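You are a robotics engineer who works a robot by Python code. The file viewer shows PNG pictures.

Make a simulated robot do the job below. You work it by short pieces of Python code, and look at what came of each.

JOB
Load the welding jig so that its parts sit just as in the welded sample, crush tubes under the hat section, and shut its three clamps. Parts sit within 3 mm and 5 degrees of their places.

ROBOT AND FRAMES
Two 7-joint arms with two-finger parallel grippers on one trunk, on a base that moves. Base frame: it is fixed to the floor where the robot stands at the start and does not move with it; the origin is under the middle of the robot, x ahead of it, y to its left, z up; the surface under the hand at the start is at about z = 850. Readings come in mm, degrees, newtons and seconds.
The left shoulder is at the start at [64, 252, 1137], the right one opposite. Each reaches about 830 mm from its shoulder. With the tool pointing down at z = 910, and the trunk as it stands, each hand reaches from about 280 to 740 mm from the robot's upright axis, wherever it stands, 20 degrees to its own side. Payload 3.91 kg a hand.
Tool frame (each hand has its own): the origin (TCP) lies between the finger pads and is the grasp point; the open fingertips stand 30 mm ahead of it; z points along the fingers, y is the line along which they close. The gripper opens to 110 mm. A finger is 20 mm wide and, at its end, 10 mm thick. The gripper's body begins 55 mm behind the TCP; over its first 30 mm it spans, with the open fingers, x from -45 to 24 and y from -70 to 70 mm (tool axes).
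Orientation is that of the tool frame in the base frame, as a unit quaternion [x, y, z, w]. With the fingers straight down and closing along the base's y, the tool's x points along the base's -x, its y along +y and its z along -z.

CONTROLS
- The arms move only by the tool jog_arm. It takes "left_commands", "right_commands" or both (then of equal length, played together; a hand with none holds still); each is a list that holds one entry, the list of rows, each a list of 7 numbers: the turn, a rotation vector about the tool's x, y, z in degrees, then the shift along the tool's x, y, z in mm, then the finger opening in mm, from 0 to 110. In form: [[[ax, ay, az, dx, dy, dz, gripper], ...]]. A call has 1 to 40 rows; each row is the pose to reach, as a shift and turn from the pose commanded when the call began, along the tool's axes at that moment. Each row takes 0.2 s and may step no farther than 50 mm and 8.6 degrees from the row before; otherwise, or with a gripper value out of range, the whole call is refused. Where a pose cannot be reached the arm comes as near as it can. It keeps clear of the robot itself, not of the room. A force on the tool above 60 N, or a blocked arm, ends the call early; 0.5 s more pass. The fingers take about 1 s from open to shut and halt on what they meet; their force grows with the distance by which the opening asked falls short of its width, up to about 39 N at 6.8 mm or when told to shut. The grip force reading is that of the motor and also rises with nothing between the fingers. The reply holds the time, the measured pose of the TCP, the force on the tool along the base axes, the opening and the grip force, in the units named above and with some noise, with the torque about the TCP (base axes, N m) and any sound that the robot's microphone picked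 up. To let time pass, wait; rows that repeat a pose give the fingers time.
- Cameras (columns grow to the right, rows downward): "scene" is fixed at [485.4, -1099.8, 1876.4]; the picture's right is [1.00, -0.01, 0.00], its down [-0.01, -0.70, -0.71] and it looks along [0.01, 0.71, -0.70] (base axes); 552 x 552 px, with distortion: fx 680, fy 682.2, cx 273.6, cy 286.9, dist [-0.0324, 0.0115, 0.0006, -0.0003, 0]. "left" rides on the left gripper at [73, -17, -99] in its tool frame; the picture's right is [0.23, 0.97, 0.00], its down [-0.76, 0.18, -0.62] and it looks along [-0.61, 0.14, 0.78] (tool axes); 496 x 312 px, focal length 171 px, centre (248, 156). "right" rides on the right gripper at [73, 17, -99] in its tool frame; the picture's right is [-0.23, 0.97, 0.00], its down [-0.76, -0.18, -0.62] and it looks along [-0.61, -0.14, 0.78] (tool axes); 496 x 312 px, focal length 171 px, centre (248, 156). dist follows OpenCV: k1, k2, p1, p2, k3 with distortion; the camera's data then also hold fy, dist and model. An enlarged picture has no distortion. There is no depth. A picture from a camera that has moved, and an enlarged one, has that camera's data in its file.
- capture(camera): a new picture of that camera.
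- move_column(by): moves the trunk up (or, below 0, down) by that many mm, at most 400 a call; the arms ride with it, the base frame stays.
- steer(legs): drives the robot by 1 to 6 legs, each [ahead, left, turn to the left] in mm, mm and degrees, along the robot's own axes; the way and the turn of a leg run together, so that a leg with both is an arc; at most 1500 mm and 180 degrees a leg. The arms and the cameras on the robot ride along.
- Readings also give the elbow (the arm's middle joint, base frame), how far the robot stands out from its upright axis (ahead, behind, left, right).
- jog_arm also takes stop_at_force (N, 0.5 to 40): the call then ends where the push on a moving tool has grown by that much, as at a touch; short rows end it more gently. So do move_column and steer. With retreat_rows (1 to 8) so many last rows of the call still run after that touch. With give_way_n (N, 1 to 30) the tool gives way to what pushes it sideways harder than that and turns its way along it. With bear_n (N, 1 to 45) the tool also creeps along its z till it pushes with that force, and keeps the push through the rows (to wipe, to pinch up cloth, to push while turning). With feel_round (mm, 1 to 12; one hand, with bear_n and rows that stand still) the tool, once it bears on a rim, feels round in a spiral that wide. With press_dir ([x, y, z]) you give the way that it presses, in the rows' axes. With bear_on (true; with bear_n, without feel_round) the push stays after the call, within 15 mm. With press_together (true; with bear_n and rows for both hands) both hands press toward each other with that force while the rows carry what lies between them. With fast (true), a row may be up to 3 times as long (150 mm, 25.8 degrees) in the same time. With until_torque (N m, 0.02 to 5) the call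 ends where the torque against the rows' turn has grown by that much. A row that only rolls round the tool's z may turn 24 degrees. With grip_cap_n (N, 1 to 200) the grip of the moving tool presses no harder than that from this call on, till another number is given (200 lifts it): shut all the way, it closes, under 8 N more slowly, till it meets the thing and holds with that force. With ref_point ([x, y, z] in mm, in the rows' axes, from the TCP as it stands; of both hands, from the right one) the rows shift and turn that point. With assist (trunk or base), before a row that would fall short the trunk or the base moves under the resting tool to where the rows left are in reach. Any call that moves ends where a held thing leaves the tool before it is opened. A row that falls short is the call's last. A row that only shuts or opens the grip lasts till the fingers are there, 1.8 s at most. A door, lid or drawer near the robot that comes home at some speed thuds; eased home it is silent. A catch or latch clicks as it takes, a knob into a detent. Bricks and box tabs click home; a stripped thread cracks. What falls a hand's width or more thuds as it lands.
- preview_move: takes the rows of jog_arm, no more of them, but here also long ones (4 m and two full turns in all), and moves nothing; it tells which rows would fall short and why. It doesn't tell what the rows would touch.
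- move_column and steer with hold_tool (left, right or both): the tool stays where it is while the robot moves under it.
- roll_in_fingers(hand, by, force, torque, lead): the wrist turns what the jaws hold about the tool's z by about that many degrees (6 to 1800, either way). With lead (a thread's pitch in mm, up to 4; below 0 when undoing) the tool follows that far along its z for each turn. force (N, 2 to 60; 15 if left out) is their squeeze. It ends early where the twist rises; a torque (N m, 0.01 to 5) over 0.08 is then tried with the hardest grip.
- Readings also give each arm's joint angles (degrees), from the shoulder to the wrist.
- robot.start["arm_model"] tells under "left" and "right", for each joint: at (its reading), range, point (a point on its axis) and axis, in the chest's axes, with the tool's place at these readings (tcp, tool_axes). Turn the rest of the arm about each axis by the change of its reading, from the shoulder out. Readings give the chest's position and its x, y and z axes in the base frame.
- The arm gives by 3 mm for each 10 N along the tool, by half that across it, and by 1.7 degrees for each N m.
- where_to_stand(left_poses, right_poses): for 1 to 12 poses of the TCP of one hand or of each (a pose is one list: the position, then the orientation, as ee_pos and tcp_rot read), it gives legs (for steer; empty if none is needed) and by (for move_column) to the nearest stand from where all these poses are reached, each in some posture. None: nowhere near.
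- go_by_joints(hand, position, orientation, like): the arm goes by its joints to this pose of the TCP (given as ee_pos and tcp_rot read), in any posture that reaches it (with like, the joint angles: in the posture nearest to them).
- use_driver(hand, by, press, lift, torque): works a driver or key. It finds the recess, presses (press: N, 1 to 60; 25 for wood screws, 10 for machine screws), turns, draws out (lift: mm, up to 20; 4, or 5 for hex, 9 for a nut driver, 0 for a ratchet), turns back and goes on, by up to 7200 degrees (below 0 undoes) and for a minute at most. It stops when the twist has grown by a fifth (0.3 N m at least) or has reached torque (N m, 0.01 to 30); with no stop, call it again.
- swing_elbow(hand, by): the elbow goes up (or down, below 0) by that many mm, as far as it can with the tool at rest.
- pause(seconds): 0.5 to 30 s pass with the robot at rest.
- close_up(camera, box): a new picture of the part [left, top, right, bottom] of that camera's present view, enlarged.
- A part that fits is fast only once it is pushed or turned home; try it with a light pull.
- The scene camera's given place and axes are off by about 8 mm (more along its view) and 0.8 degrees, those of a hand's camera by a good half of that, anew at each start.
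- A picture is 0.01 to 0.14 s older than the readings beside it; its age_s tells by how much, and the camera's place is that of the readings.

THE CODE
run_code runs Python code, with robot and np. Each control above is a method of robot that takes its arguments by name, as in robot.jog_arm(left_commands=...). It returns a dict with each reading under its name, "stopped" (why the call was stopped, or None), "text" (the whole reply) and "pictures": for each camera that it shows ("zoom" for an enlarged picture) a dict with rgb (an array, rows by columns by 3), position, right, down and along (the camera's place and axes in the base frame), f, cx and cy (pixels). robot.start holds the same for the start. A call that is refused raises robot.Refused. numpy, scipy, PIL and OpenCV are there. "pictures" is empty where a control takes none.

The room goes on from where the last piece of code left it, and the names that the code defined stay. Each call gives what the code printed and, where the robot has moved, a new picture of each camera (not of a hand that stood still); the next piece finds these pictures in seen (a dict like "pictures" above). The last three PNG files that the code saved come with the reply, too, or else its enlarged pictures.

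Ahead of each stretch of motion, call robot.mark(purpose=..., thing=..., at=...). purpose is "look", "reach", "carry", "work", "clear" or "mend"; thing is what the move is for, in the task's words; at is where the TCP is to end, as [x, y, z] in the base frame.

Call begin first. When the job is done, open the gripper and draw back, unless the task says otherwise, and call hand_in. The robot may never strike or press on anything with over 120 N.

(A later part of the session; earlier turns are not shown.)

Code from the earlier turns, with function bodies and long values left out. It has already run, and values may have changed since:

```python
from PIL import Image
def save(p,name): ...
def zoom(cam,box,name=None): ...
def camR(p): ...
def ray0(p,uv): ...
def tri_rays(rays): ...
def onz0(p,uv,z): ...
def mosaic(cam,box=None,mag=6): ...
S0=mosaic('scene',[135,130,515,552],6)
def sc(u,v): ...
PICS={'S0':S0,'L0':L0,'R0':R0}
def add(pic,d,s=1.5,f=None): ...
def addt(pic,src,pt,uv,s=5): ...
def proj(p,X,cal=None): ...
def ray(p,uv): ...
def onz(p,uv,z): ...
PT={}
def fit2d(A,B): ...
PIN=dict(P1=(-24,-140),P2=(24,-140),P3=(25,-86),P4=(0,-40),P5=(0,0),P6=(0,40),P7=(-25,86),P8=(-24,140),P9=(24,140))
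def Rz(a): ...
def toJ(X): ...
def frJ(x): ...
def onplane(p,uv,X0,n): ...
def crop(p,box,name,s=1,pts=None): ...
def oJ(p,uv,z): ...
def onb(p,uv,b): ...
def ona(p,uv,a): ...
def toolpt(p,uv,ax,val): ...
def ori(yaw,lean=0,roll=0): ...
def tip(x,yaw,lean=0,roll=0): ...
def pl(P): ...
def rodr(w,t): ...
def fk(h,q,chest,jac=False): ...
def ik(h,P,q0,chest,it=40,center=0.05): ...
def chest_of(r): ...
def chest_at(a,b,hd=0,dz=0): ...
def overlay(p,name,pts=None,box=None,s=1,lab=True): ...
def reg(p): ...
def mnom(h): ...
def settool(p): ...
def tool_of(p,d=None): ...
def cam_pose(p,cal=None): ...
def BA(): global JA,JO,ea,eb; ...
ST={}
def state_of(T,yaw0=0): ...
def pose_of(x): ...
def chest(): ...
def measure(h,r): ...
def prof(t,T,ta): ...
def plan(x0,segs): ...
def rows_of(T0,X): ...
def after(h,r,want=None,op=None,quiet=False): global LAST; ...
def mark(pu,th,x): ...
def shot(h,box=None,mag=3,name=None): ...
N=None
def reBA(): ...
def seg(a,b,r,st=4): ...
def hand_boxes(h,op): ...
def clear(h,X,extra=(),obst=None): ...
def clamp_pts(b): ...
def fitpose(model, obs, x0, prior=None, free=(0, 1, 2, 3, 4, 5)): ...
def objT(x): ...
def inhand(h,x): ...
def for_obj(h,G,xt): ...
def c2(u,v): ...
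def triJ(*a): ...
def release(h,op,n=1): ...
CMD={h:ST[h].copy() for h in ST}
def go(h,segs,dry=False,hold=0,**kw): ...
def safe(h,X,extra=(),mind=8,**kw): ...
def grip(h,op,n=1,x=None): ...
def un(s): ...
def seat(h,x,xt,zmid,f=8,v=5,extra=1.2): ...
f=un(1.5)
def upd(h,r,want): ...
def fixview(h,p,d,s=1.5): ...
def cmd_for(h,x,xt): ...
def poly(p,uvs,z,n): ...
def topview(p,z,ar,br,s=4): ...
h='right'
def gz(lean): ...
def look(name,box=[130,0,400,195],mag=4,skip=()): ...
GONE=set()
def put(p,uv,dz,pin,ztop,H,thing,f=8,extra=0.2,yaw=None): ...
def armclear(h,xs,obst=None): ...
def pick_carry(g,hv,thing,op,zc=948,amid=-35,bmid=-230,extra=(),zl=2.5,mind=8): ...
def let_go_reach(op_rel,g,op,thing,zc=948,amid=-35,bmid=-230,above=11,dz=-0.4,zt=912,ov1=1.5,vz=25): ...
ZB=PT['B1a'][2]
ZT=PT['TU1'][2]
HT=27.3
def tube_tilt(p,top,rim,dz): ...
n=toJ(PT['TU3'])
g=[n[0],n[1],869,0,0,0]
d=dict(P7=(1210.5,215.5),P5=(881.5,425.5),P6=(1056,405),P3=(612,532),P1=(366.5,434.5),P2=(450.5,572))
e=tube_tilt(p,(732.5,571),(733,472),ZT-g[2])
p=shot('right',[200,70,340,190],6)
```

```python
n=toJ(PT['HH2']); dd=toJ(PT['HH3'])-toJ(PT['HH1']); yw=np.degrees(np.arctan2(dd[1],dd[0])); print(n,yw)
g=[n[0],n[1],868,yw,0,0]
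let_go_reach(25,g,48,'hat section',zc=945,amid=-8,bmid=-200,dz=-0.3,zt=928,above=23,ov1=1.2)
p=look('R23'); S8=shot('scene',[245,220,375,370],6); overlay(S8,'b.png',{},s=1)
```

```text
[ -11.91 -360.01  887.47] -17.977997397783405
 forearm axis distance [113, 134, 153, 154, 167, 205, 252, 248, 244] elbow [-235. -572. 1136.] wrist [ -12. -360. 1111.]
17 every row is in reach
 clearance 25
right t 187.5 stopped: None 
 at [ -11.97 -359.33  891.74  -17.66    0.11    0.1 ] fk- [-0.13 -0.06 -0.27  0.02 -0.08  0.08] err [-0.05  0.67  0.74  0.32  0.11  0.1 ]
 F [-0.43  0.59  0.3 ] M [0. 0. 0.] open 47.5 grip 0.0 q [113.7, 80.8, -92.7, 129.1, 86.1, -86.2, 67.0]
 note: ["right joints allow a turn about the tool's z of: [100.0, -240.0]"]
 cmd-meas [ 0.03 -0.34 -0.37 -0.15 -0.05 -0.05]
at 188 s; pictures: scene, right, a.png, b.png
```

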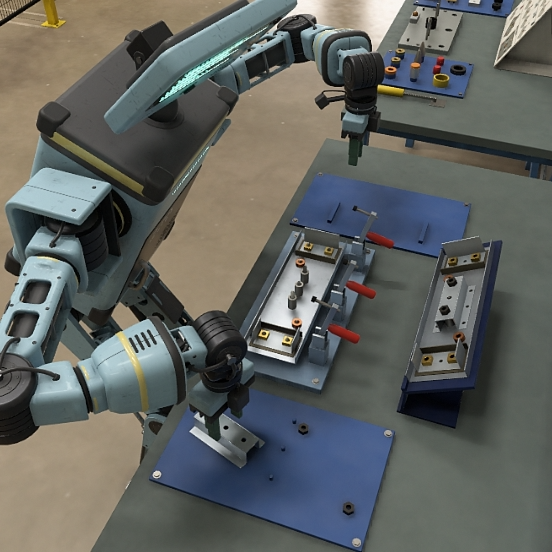

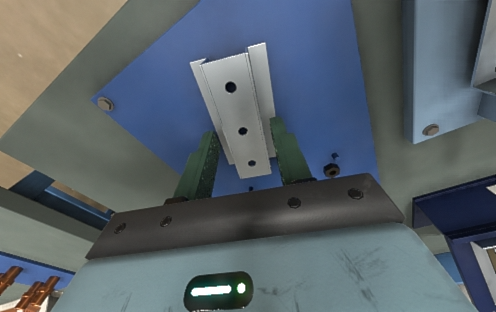

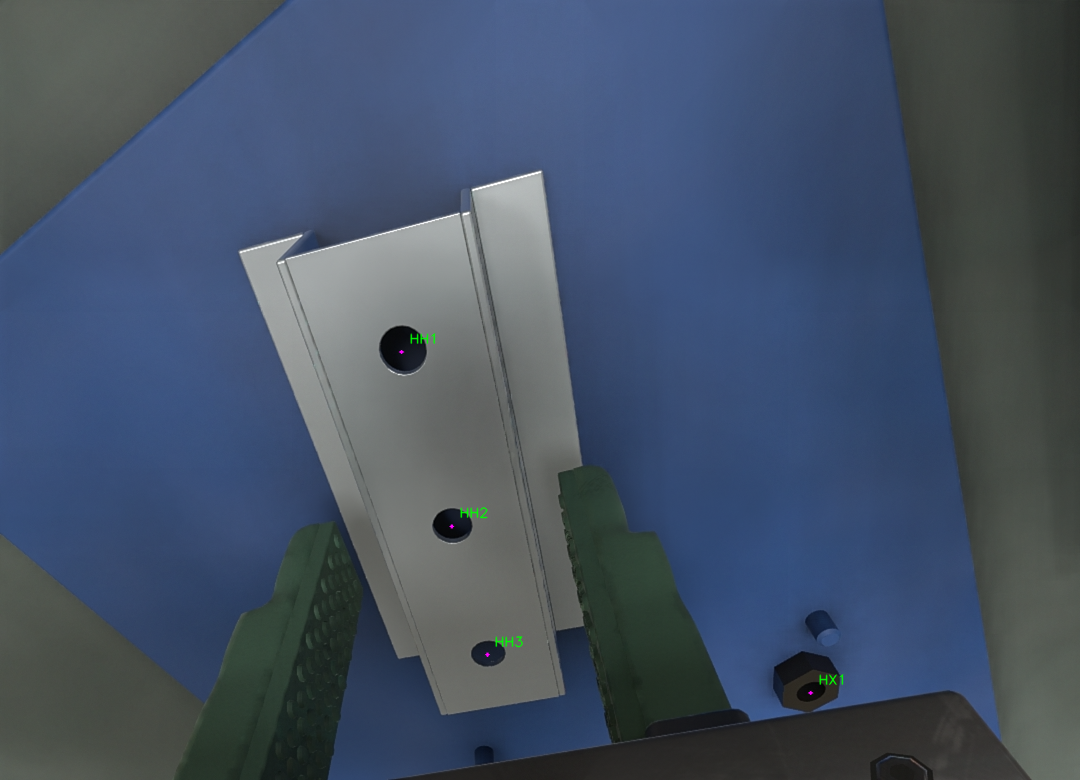

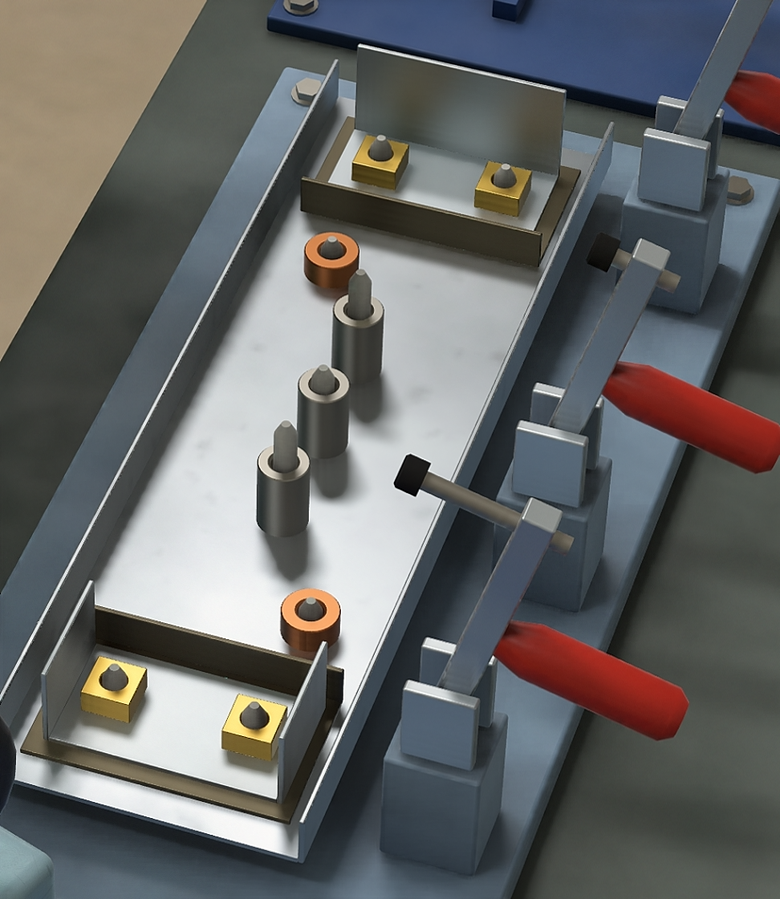

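```python
from scipy.ndimage import map_coordinates, gaussian_filter
from scipy.optimize import minimize
def nutfit(p,c,z,n=4,af=17,th0=0):
    im=gaussian_filter(p['rgb'].astype(float),(0.7,0.7,0)); side=af*np.tan(np.pi/n); t=np.linspace(-.4,.4,24)*side
    def score(x):
        s=0
        for k_ in range(n):
            a=np.radians(x[2]+360/n*k_); nn=np.array([np.cos(a),np.sin(a)]); tt=np.array([-nn[1],nn[0]]); v=[]
            for e in (-.35,.35):
                Q=x[:2]+nn*(x[3]/2+e)+t[:,None]*tt; uv=proj(p,frJ(np.c_[Q,np.full(len(t),z)]))
                v.append(np.stack([map_coordinates(im[...,ch],[uv[:,1],uv[:,0]],order=1) for ch in range(3)],1))
            s+=np.sqrt(np.linalg.norm(v[0]-v[1],axis=1)+1).mean()
        return -s
    best=min((minimize(score,[c[0]+dx,c[1]+dy,th0+dt,af],method='Nelder-Mead',options=dict(initial_simplex=np.array([c[0]+dx,c[1]+dy,th0+dt,af])+np.vstack([np.zeros(4),np.diag([.4,.4,2,.2])]),xatol=.02,fatol=.01)) for dx,dy,dt in [(0,0,0),(.5,.5,4),(-.5,-.5,-4),(.5,-.5,0),(-.5,.5,0)]),key=lambda r:r.fun)
    return best.x,round(best.fun,1)
def nutcheck(p,pins=('P1','P2','P8','P9'),name='a.png'):
    ims=[]
    for n_ in pins:
        c=toJ(PT[n_]); hx=n_ in('P4','P6'); z=ZB+(41 if hx else 15)
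        print(n_,nutfit(p,c,z,6 if hx else 4,th0=30 if hx else 0))
        im=topview(p,z,(c[0]-16,c[0]+15.99),(c[1]-15.99,c[1]+16),12)[:384,:384].copy()
        for v in (-8.5,8.5):
            k_=int(192+v*12); im[k_,::3]=(0,255,255); im[::3,k_]=(0,255,255)
        ims.append(im)
    Image.fromarray(np.hstack(ims)).save(name)
nutcheck(S8); nutcheck(PICS['R20'],name='b.png'); nutcheck(PICS['R14'],('P1','P2'),name='c.png')
```

```text
P1 (array([ -24.52, -139.5 ,    0.14,   16.39]), np.float64(-48.6))
P2 (array([  23.68, -139.43,    0.8 ,   16.64]), np.float64(-44.7))
P8 (array([-24.  , 139.4 ,  -0.02,  16.81]), np.float64(-36.6))
P9 (array([ 23.12, 140.79,  -0.07,  16.93]), np.float64(-33.8))
P1 (array([ -24.98, -139.5 ,   -0.21,   17.35]), np.float64(-27.7))
P2 (array([  23.92, -139.38,    1.28,   16.94]), np.float64(-23.1))
P8 (array([-23.67, 139.46,   0.22,  16.53]), np.float64(-35.3))
P9 (array([ 23.07, 140.74,  -0.28,  16.87]), np.float64(-29.6))
P1 (array([ -24.41, -139.67,   -0.08,   16.73]), np.float64(-35.1))
P2 (array([  23.94, -139.64,    0.69,   16.92]), np.float64(-26.2))
at 188 s; pictures: a.png, b.png, c.png
```

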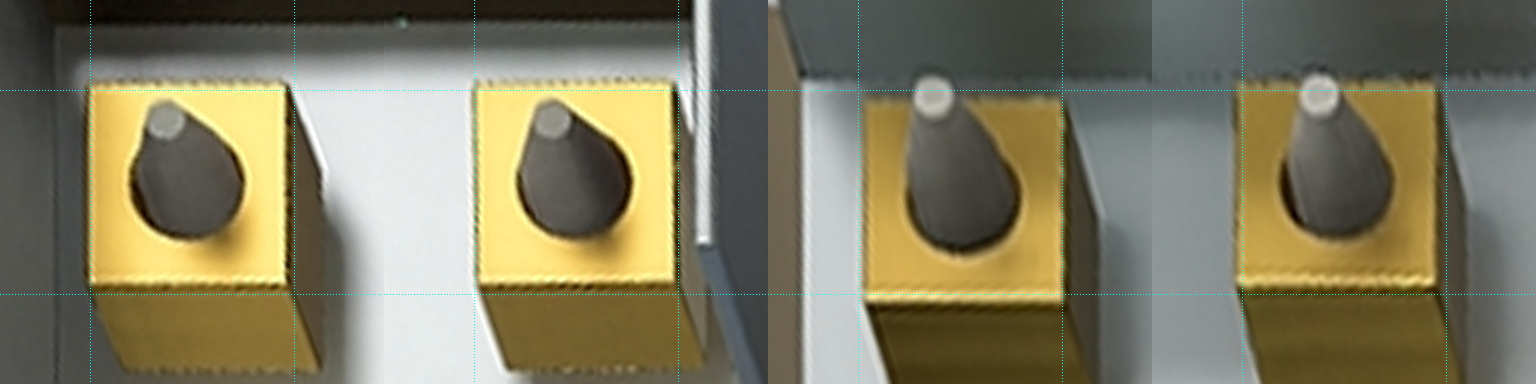

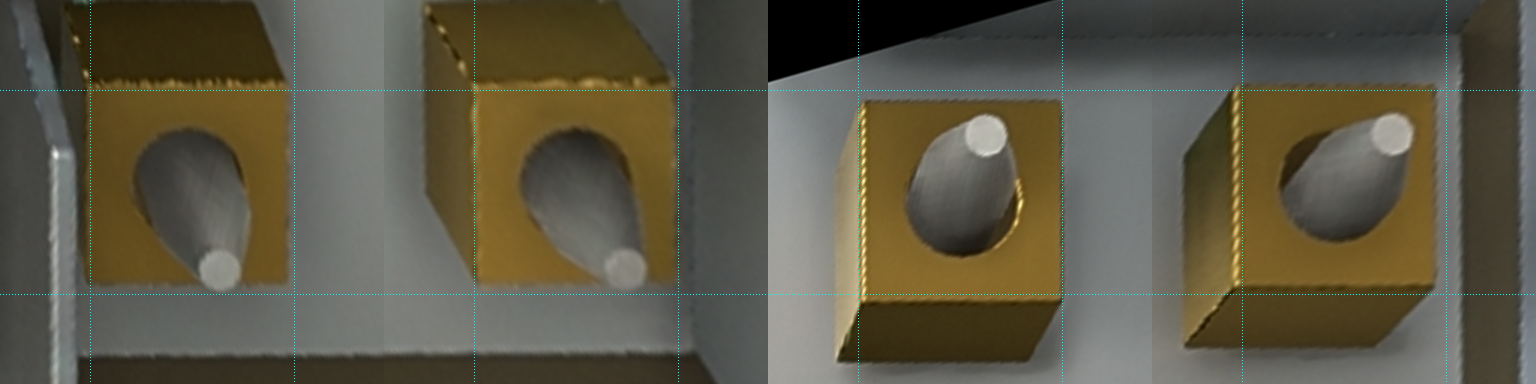

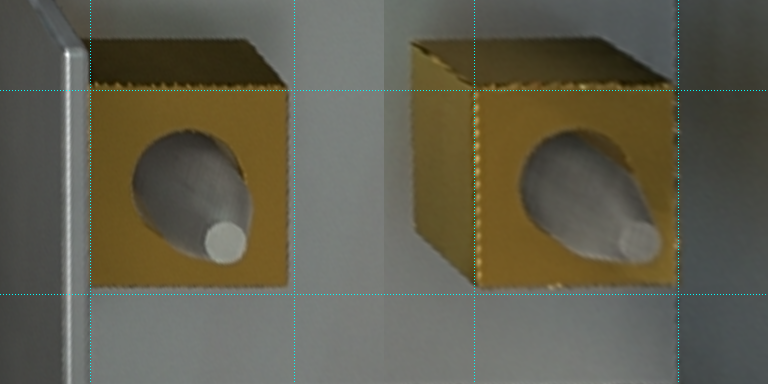

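```python
d=dict(HH1=(403,351),HH2=(452.5,526),HH3=(488.5,654),HX1=(811.5,692)); add('R23',d,1.2); fixview(h,p,d)
hv=[0,0,918,90,0,0]
X=plan(CMD[h],[dict(x=list(g)+[48],v=12,n=2)]); X+=grip(h,0,2,g)
X+=plan(X[-1],[dict(x=[N,N,956,N,N,N,N],v=28),dict(x=[-22,0,N,90,N,N,N],ov=3.2,w=8.2),dict(x=[0,N,N,N,N,N,N],ov=4,n=4,ta=2),dict(x=hv+[N],ov=1,v=11,ta=2.5)])
hat=[(-60,60,-34,34,10,41)]
print(clear(h,X,hat)); assert armclear(h,X[::2])>80
print(np.array(X)[-9:,:4].round(1).tolist())
mark('carry','hat section',hv); safe(h,X,hat); GONE|={'HH1','HH2','HH3'}
p=look('R24',[110,0,400,195]); S8=shot('scene',[255,230,347,322],6); overlay(S8,'b.png',{n:np.r_[PT[n][:2],937.5] for n in ('P4','P5','P6')},s=1.5)
```

```text
view [-0.21 -0.23 -0.01 -0.    0.   -0.  ] [-0.22  0.1   0.12 -0.18 -0.21 -0.04 -0.16  0.19]
[166, 165, 164, 164, 164, 164, 164, 165, 168, 160, 138, 115, 87, 62, 50, 40, 24, 24, 27, 31, 39, 43, 45, 39, 37, 34, 31, 31, 31, 31]
 forearm axis distance [243, 237, 237, 237, 252, 249, 215, 188, 173, 171, 167, 157, 152, 139, 127] elbow [   7. -309. 1137.] wrist [  -0.    0. 1139.]
[[-17.1, -40.6, 956.0, 77.8], [-8.1, -15.6, 956.0, 85.3], [-1.1, -1.8, 956.0, 89.5], [0.0, 0.0, 954.0, 90.0], [0.0, 0.0, 946.5, 90.0], [0.0, 0.0, 936.0, 90.0], [0.0, 0.0, 925.7, 90.0], [0.0, 0.0, 919.2, 90.0], [0.0, 0.0, 918.0, 90.0]]
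30 every row is in reach
 clearance 24
right t 194.5 stopped: None 
 at [  1.39  -0.   917.    89.8   -0.07  -0.38] fk- [-0.33  0.39  1.31  0.11  0.06  0.11] err [ 1.39 -0.   -1.   -0.2  -0.07 -0.38]
 F [ 0.19  0.07 -1.6 ] M [ 0.02 -0.02  0.  ] open 35.4 grip 38.8 q [116.9, 16.2, -90.7, 111.8, 90.4, -89.3, 6.6]
 note: ["right joints allow a turn about the tool's z of: [160.0, -170.0]"]
 cmd-meas [-0.69  0.    0.5   0.1   0.04  0.15]
at 195 s; pictures: scene, right, a.png, b.png
```

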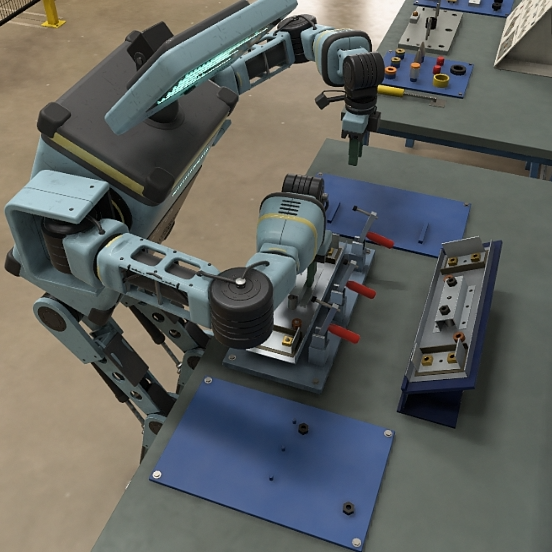

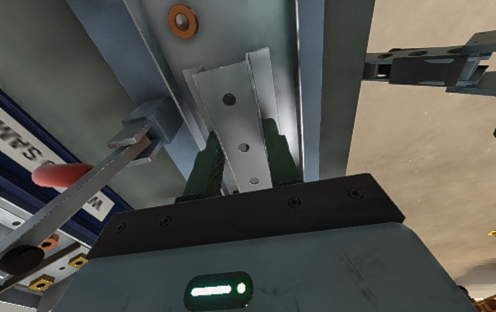

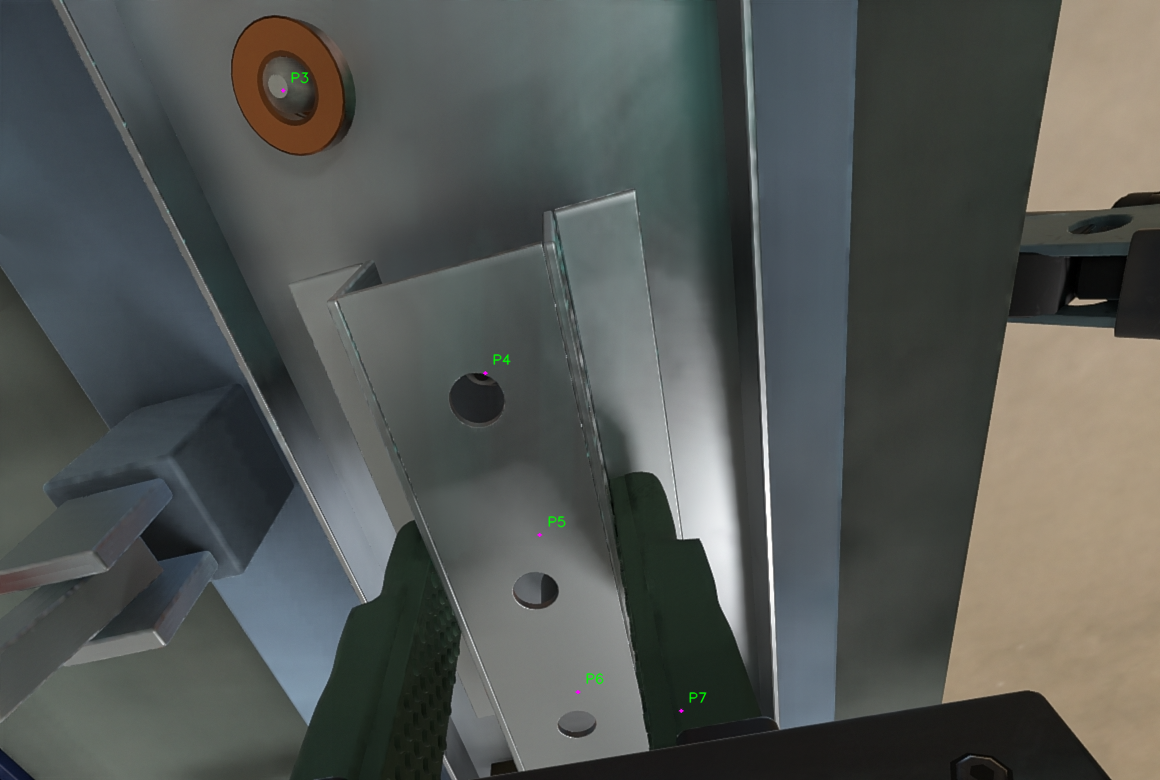

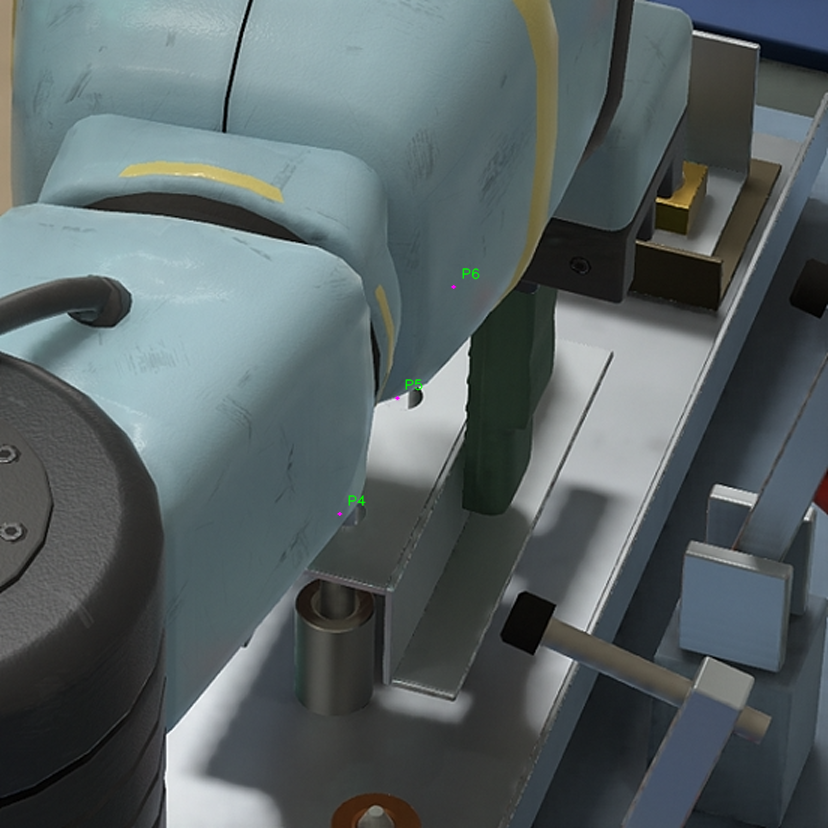

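```python
d=dict(P3=(278,86)); fixview(h,p,d)
MH=dict(A=(0,-40,0),B=(0,0,0),C=(0,40,0),F1=(33,-60,-28),F2=(-33,-60,-28),F3=(33,60,-28))
x=fitpose(MH,[(p,dict(A=(477,400.5),B=(536,591),C=(577,724),F1=(290,285),F2=(635,190)),1.5),(S8,dict(F1=f(456,695),F3=f(611,351)),1.5)],[0,0,ST[h][2]+19.5,0,0,0],prior=np.array([9,9,.7,.4,.4,3]))
assert np.abs(x[:2]).max()<3 and np.abs(x[3:]).max()<1.5
mark('carry','hat section',[0,0,892,90,0,0])
seat(h,x,[0.1,-0.05,ZB+32,0,0,0],933,extra=0.5)
p=shot('right',[150,30,330,195],5); overlay(p,'a.png',{n:PT[n] for n in PIN})
```

```text
view [-0.15  0.69 -0.15  0.01  0.   -0.  ] [0.53 0.3 ]
 fit [  0.75   2.18 936.35   0.23   0.28   0.1 ] res [ 0.4  0.6  0.2 -0.3  0.4 -0.3 -1.   0.6  0.6 -0.4 -0.3  1.   1.2 -0.2  0.1  0.2 -0.   0.6  0.7  0. ]
 to [  0.44  -1.72 891.46  89.7   -0.29  -0.11]
right t 196.4 stopped: None 
 at [ -0.83  -0.78 892.2   89.8   -0.05  -0.43] fk- [ 0.7  -0.43  0.96  0.    0.01  0.11] err [-1.27  0.94  0.75  0.11  0.24 -0.32]
 F [ 0.23 -0.34 -2.5 ] M [-0.01  0.02  0.01] open 35.4 grip 39.1 q [114.5, 16.4, -92.7, 112.0, 87.3, -87.7, 6.8]
 note: ["right joints allow a turn about the tool's z of: [160.0, -180.0]"]
 cmd-meas [ 0.64 -0.47 -0.37 -0.05 -0.12  0.15]
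at 196 s; pictures: scene, right, a.png
```

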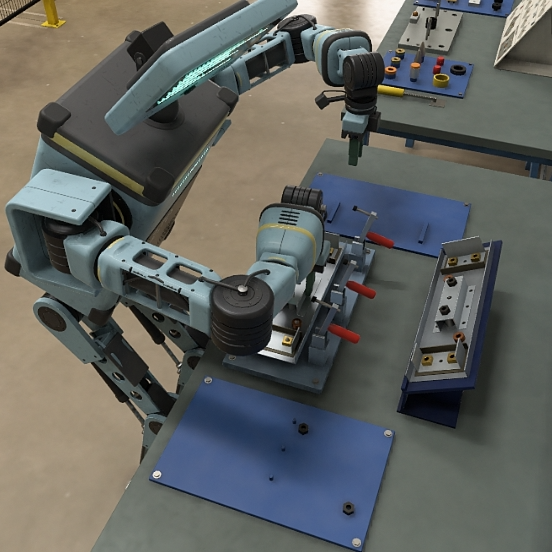

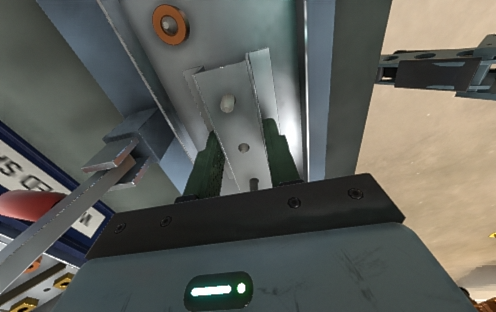

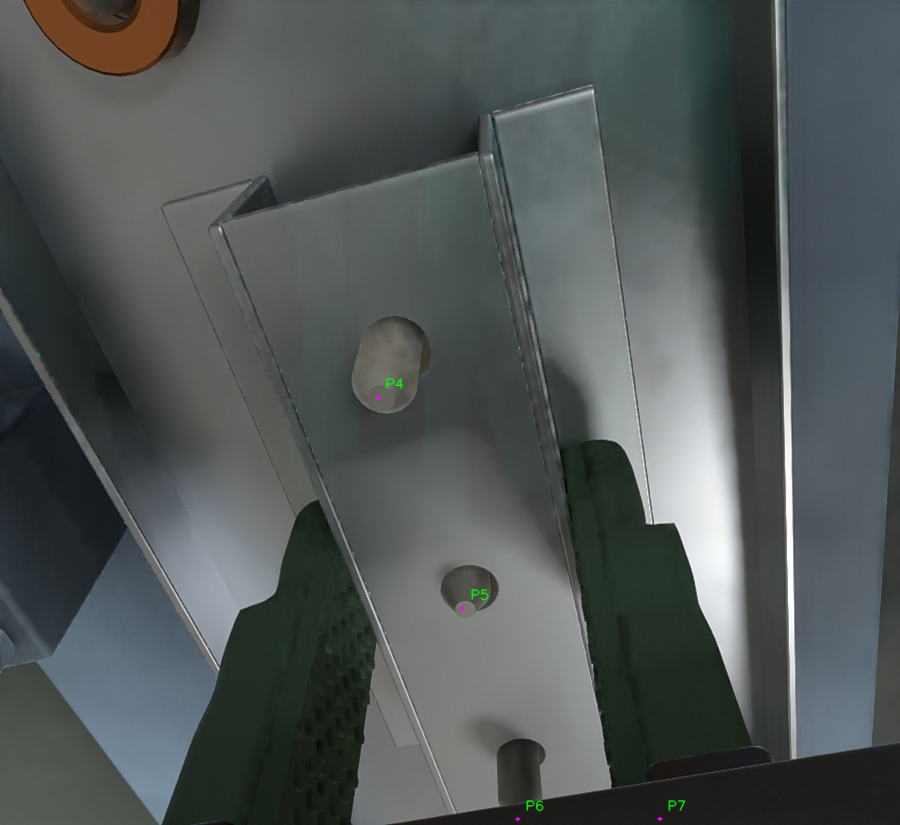

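```python
# hex orientation in the sample
def c3(u,v): return (1750+(u+.5)/2-.5,620+(v+.5)/2-.5)
MS=dict(a=(-18,-60,0),b=(18,-60,0),c=(18,60,0),d=(-18,60,0),m=(0,0,0),f1=(33,-60,-28),f2=(33,60,-28),f3=(-33,-60,-28),n1=(0,-40,9),n2=(0,40,9))
xs=fitpose(MS,[(S0,dict(a=c3(96,1047),b=c3(316,1019),c=c3(436,511),d=c3(224,543),m=c3(269,772),f1=c3(476,1138),f2=c3(585,625),f3=c3(69,1187),n1=c3(205,901),n2=c3(291,565)),1)],[300,0,980,0,-30,0])
o_,R_=objT(xs); Q=np.array([(onplane(S0,c3(*uv),o_+9*R_[:,2],R_[:,2])-o_)@R_ for uv in [(143,910),(182,866),(245,859),(268,897),(231,942),(166,949)]]); Q-=Q.mean(0); print('sample hex corner angles',np.degrees(np.arctan2(Q[:,1],Q[:,0])))
n=toJ(PT['HX2']); ZN=n[2]; g=[n[0],n[1],ZN-6.9,43.6,0,0]
let_go_reach(46,g,28,'hex nut',zc=945,amid=-22,bmid=-255,dz=-0.8,zt=912,above=11,ov1=1.2)
p=look('R25'); S8=shot('scene',[245,220,375,370],6); overlay(S8,'b.png',{},s=1)
```

```text
fit [298.71   3.11 969.43   0.07 -29.88   0.2 ] res [-1.   0.4  1.  -0.4  0.5 -0.7  0.3  1.   0.2  0.2 -0.4 -0.6 -0.5 -1.  -1.  -0.1  0.9  0.7  0.1  0.5]
sample hex corner angles [ 176.6   119.83   63.02   -2.82  -59.39 -116.88]
 forearm axis distance [110, 130, 149, 155, 160, 188, 200, 230, 271, 307, 301, 299] elbow [ -76. -474. 1119.] wrist [ 227. -420. 1091.]
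23 every row is in reach
 clearance 16
right t 201.7 stopped: None 
 at [ 226.74 -419.56  871.85   43.59    0.24    0.25] fk- [ 0.12 -0.37 -0.03 -0.01 -0.1   0.03] err [ 0.08  0.43  1.07 -0.01  0.24  0.25]
 F [-0.15 -0.16  0.8 ] M [-0.02 -0.01 -0.03] open 28.5 grip 0.0 q [112.1, 48.6, -91.2, 63.7, 89.2, -84.4, -27.5]
 note: ["right joints allow a turn about the tool's z of: [200.0, -140.0]"]
 cmd-meas [-0.04 -0.21 -0.53  0.   -0.12 -0.13]
at 202 s; pictures: scene, right, a.png, b.png
```

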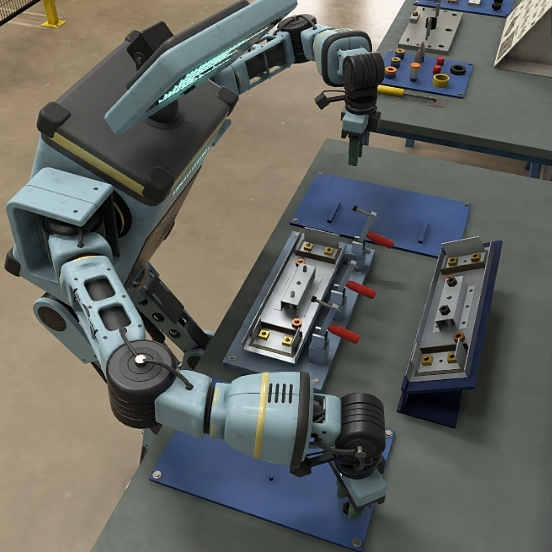

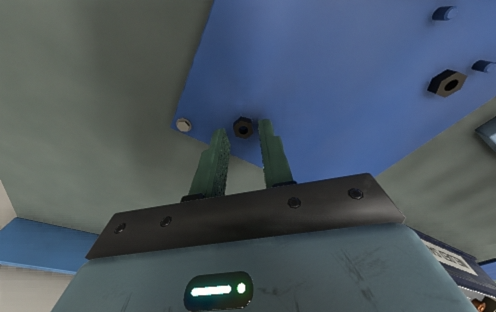

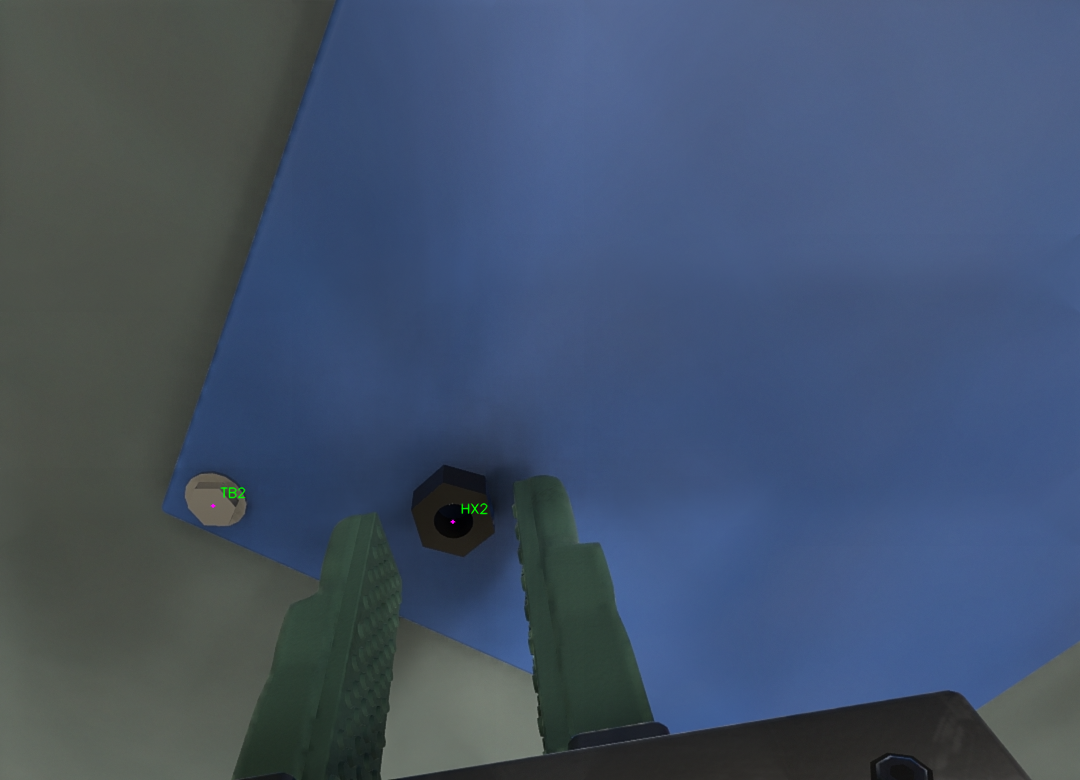

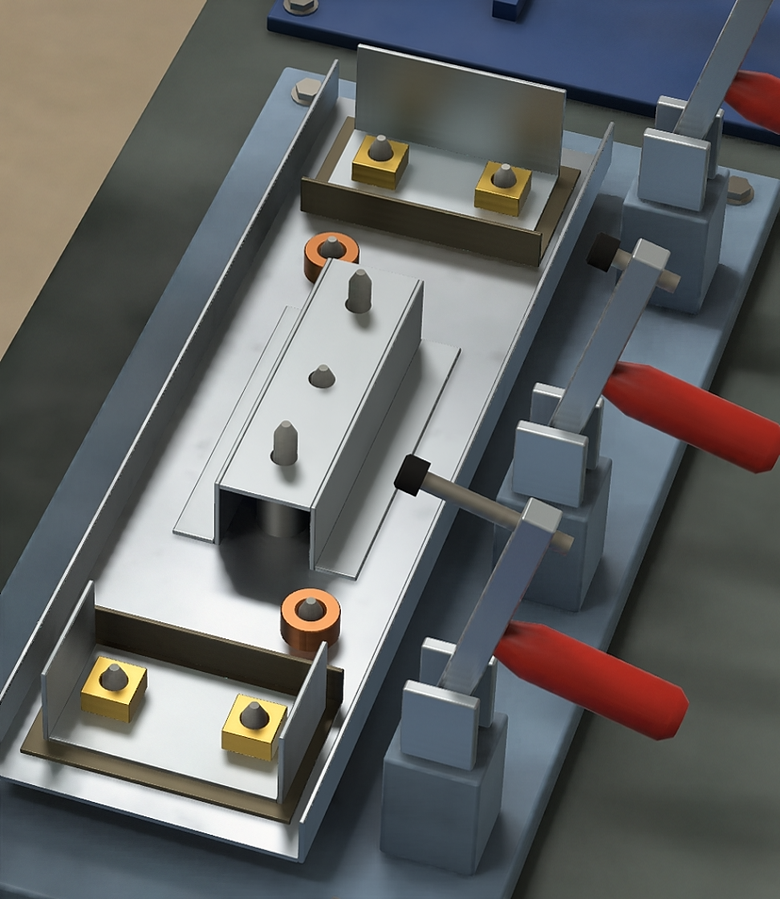

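```python
d=dict(HX2=(453.5,520.5),TB2=(213,506)); fixview(h,p,d)
pick_carry(g,[0,40,947,60,0,0],'hex nut',28,zc=952,amid=-25,bmid=-250); GONE.add('HX2')
p=look('R26',[80,0,400,195])
```

```text
view [ 0.05 -0.14 -0.02  0.    0.   -0.  ] [-0.34  0.46  0.14 -0.46]
 forearm axis distance [298, 296, 296, 301, 317, 297, 251, 214, 198, 173, 164, 158, 152, 149] elbow [  11. -268. 1164.] wrist [   0.   40. 1167.]
27 every row is in reach
 clearance 21
right t 208.1 stopped: None 
 at [  0.36  39.13 947.11  60.05  -0.06  -0.03] fk- [ 0.14  0.03  0.42  0.09 -0.07  0.04] err [ 0.36 -0.87  0.11  0.05 -0.06 -0.03]
 F [ 0.01  0.54 -0.8 ] M [ 0.04 -0.03 -0.01] open 16.6 grip 38.9 q [120.7, 9.4, -89.4, 105.9, 94.4, -90.2, 37.3]
 note: ["right joints allow a turn about the tool's z of: [130.0, -210.0]"]
 cmd-meas [-0.18  0.44 -0.05 -0.02  0.03  0.02]
at 208 s; pictures: scene, right, a.png
```

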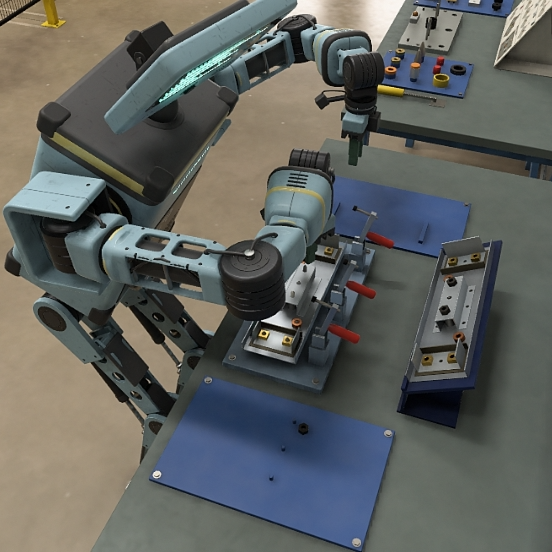

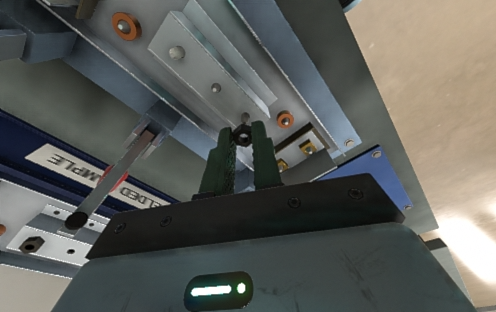

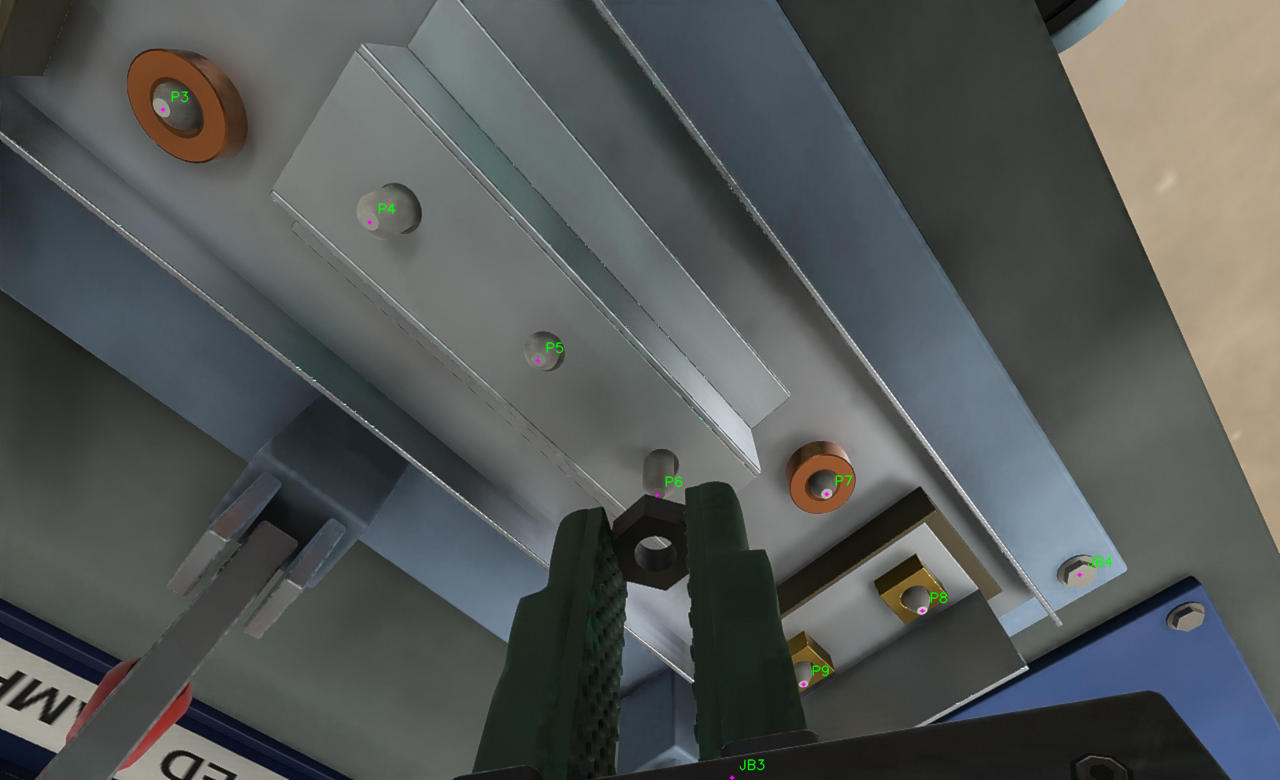

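```python
d=dict(P3=(161.5,107.5),P4=(369.5,221),P5=(538.5,359.5),P7=(826.5,493.5),P8=(922,609.5),P9=(803.5,683.5)); add('R26',d,1.2); fixview(h,p,d)
put(p,(656,554),ZN-g[2],'P6',ZB+32+9,9,'hex nut',yaw=60,extra=0.6)
p=shot('right',[200,80,283,170],6); overlay(p,'a.png',{n:PT[n] for n in PIN},s=1.3)
```

```text
view [ 0.19 -0.01 -0.04  0.01 -0.01  0.01] [ 0.51  0.25 -0.14 -0.2  -0.68  0.01  0.09 -0.17  0.22  0.33 -0.07  0.01]
 part [  0.66  40.18 953.97] pin [  0.31  39.9  927.68] off tip [0.12 0.98 6.9 ]
 to [  0.19  38.92 912.95  60.    -0.04  -0.04]
right t 210.2 stopped: None 
 at [ -0.82  38.79 914.16  60.01  -0.02  -0.17] fk- [ 0.9  -0.48 -0.03  0.07 -0.03 -0.01] err [-1.01 -0.13  1.21  0.01  0.02 -0.12]
 F [ 0.89 -0.1   2.  ] M [ 0.01 -0.01  0.02] open 16.6 grip 39.1 q [117.5, 9.6, -92.0, 106.3, 90.6, -87.9, 37.5]
 note: ["right joints allow a turn about the tool's z of: [130.0, -210.0]"]
 cmd-meas [ 0.5   0.06 -0.61 -0.01 -0.01  0.06]
at 210 s; pictures: scene, right, a.png
```

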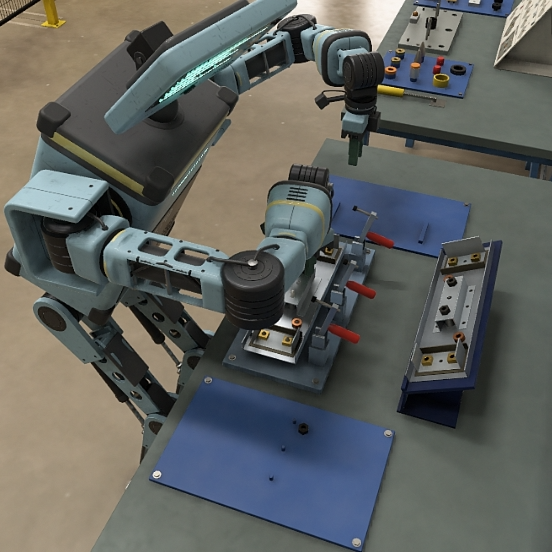

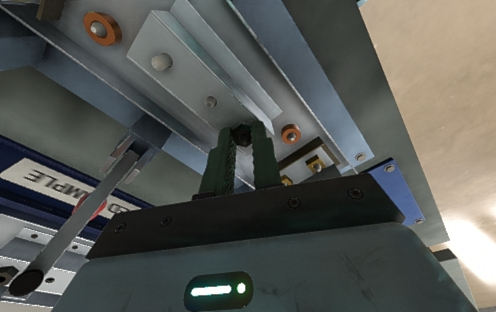

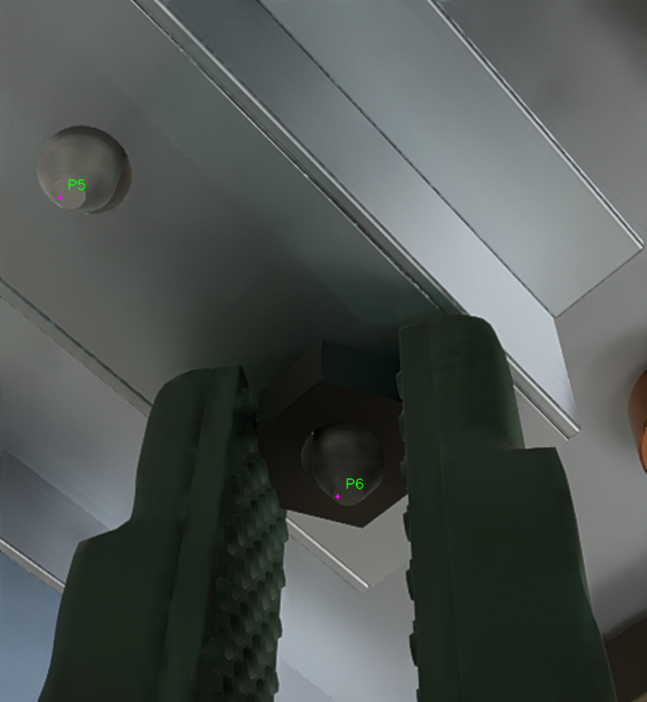

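```python
n=toJ(PT['HX1']); g=[n[0],n[1],ZN-6.9,-16.7,0,0]
let_go_reach(25,g,28.5,'hex nut',zc=946,amid=-15,bmid=-250,dz=0,zt=908,above=11,ov1=1.0)
p=look('R27'); S8=shot('scene',[260,225,352,317],6); overlay(S8,'b.png',{},s=1); nutcheck(S8,('P6',),'c.png')
```

```text
forearm axis distance [127, 145, 151, 156, 158, 182, 180, 181, 181, 170] elbow [-113. -510. 1127.] wrist [ 111. -300. 1093.]
20 every row is in reach
 clearance 19
right t 214.9 stopped: None 
 at [ 109.46 -301.56  871.48  -16.93   -0.     -0.13] fk- [0.76 0.34 1.41 0.06 0.02 0.  ] err [-1.09 -1.23  0.7  -0.23 -0.   -0.13]
 F [ 0.49 -0.46 -0.9 ] M [ 0.01  0.01 -0.03] open 28.4 grip 0.2 q [114.2, 57.5, -95.1, 105.0, 87.0, -83.4, 65.5]
 note: ["right joints allow a turn about the tool's z of: [100.0, -230.0]"]
 cmd-meas [ 0.55  0.62 -0.35  0.11  0.    0.06]
P6 (array([ 0.26, 39.59, 29.07, 17.39]), np.float64(-60.4))
at 215 s; pictures: scene, right, a.png, b.png, c.png
```

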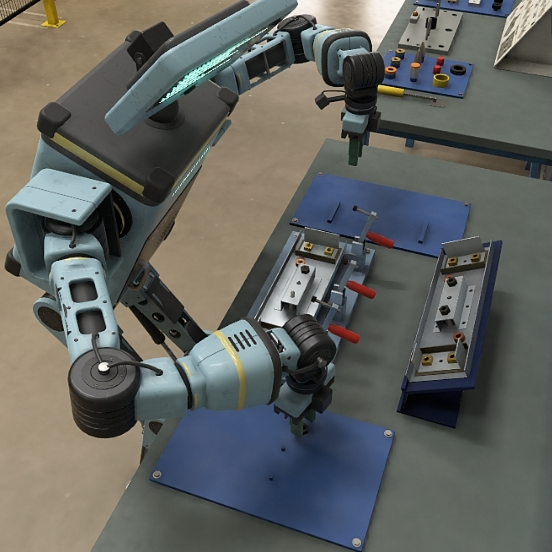

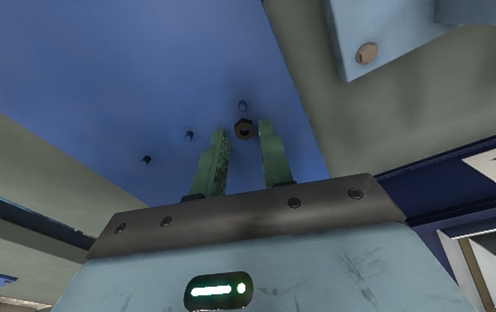

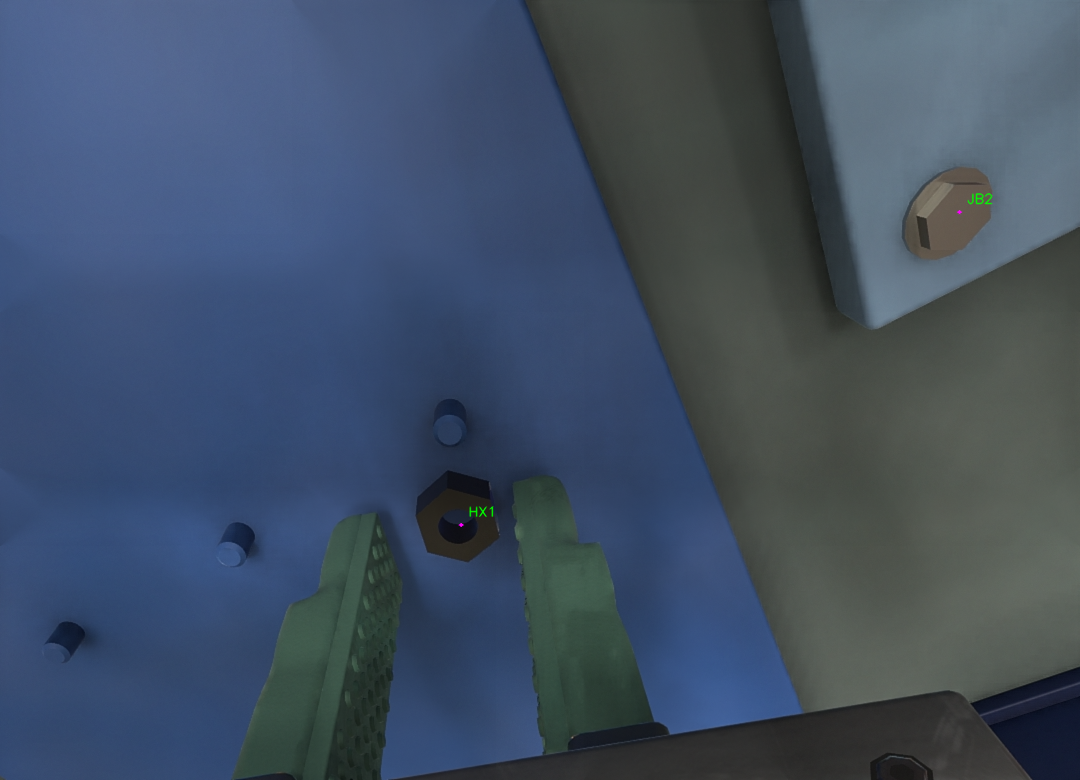

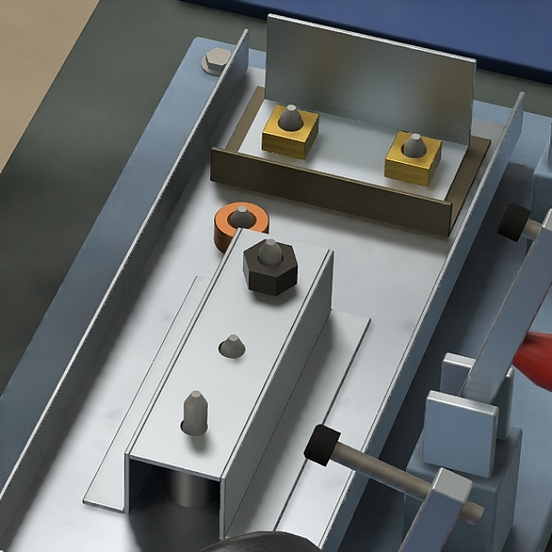

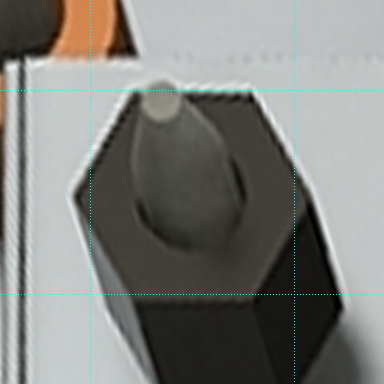

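```python
d=dict(HX1=(458,526),JB2=(958,216)); fixview(h,p,d)
pick_carry(g,[0,-40,947,0,0,0],'hex nut',28.5,zc=950,amid=-10,bmid=-245); GONE.add('HX1')
p=look('R28',[80,0,400,195])
```

```text
view [-0.04  0.49 -0.24 -0.01  0.    0.02] [ 1.02  0.37 -0.47 -0.76]
 forearm axis distance [169, 165, 165, 173, 202, 194, 183, 160, 159, 156] elbow [  -4. -349. 1169.] wrist [   0.  -40. 1168.]
20 every row is in reach
 clearance 27
right t 219.7 stopped: None 
 at [  1.05 -39.38 946.01  -0.21   0.28  -0.16] fk- [-0.16  0.38  0.21 -0.08 -0.12 -0.04] err [ 1.05  0.62 -0.99 -0.21  0.28 -0.16]
 F [ 0.36 -0.4  -0.9 ] M [-0.03 -0.02 -0.06] open 16.5 grip 39.0 q [120.9, 23.3, -89.8, 117.2, 94.3, -89.7, 95.1]
 note: ["right joints allow a turn about the tool's z of: [80.0, -260.0]"]
 cmd-meas [-0.53 -0.31  0.5   0.11 -0.14  0.08]
at 220 s; pictures: scene, right, a.png
```

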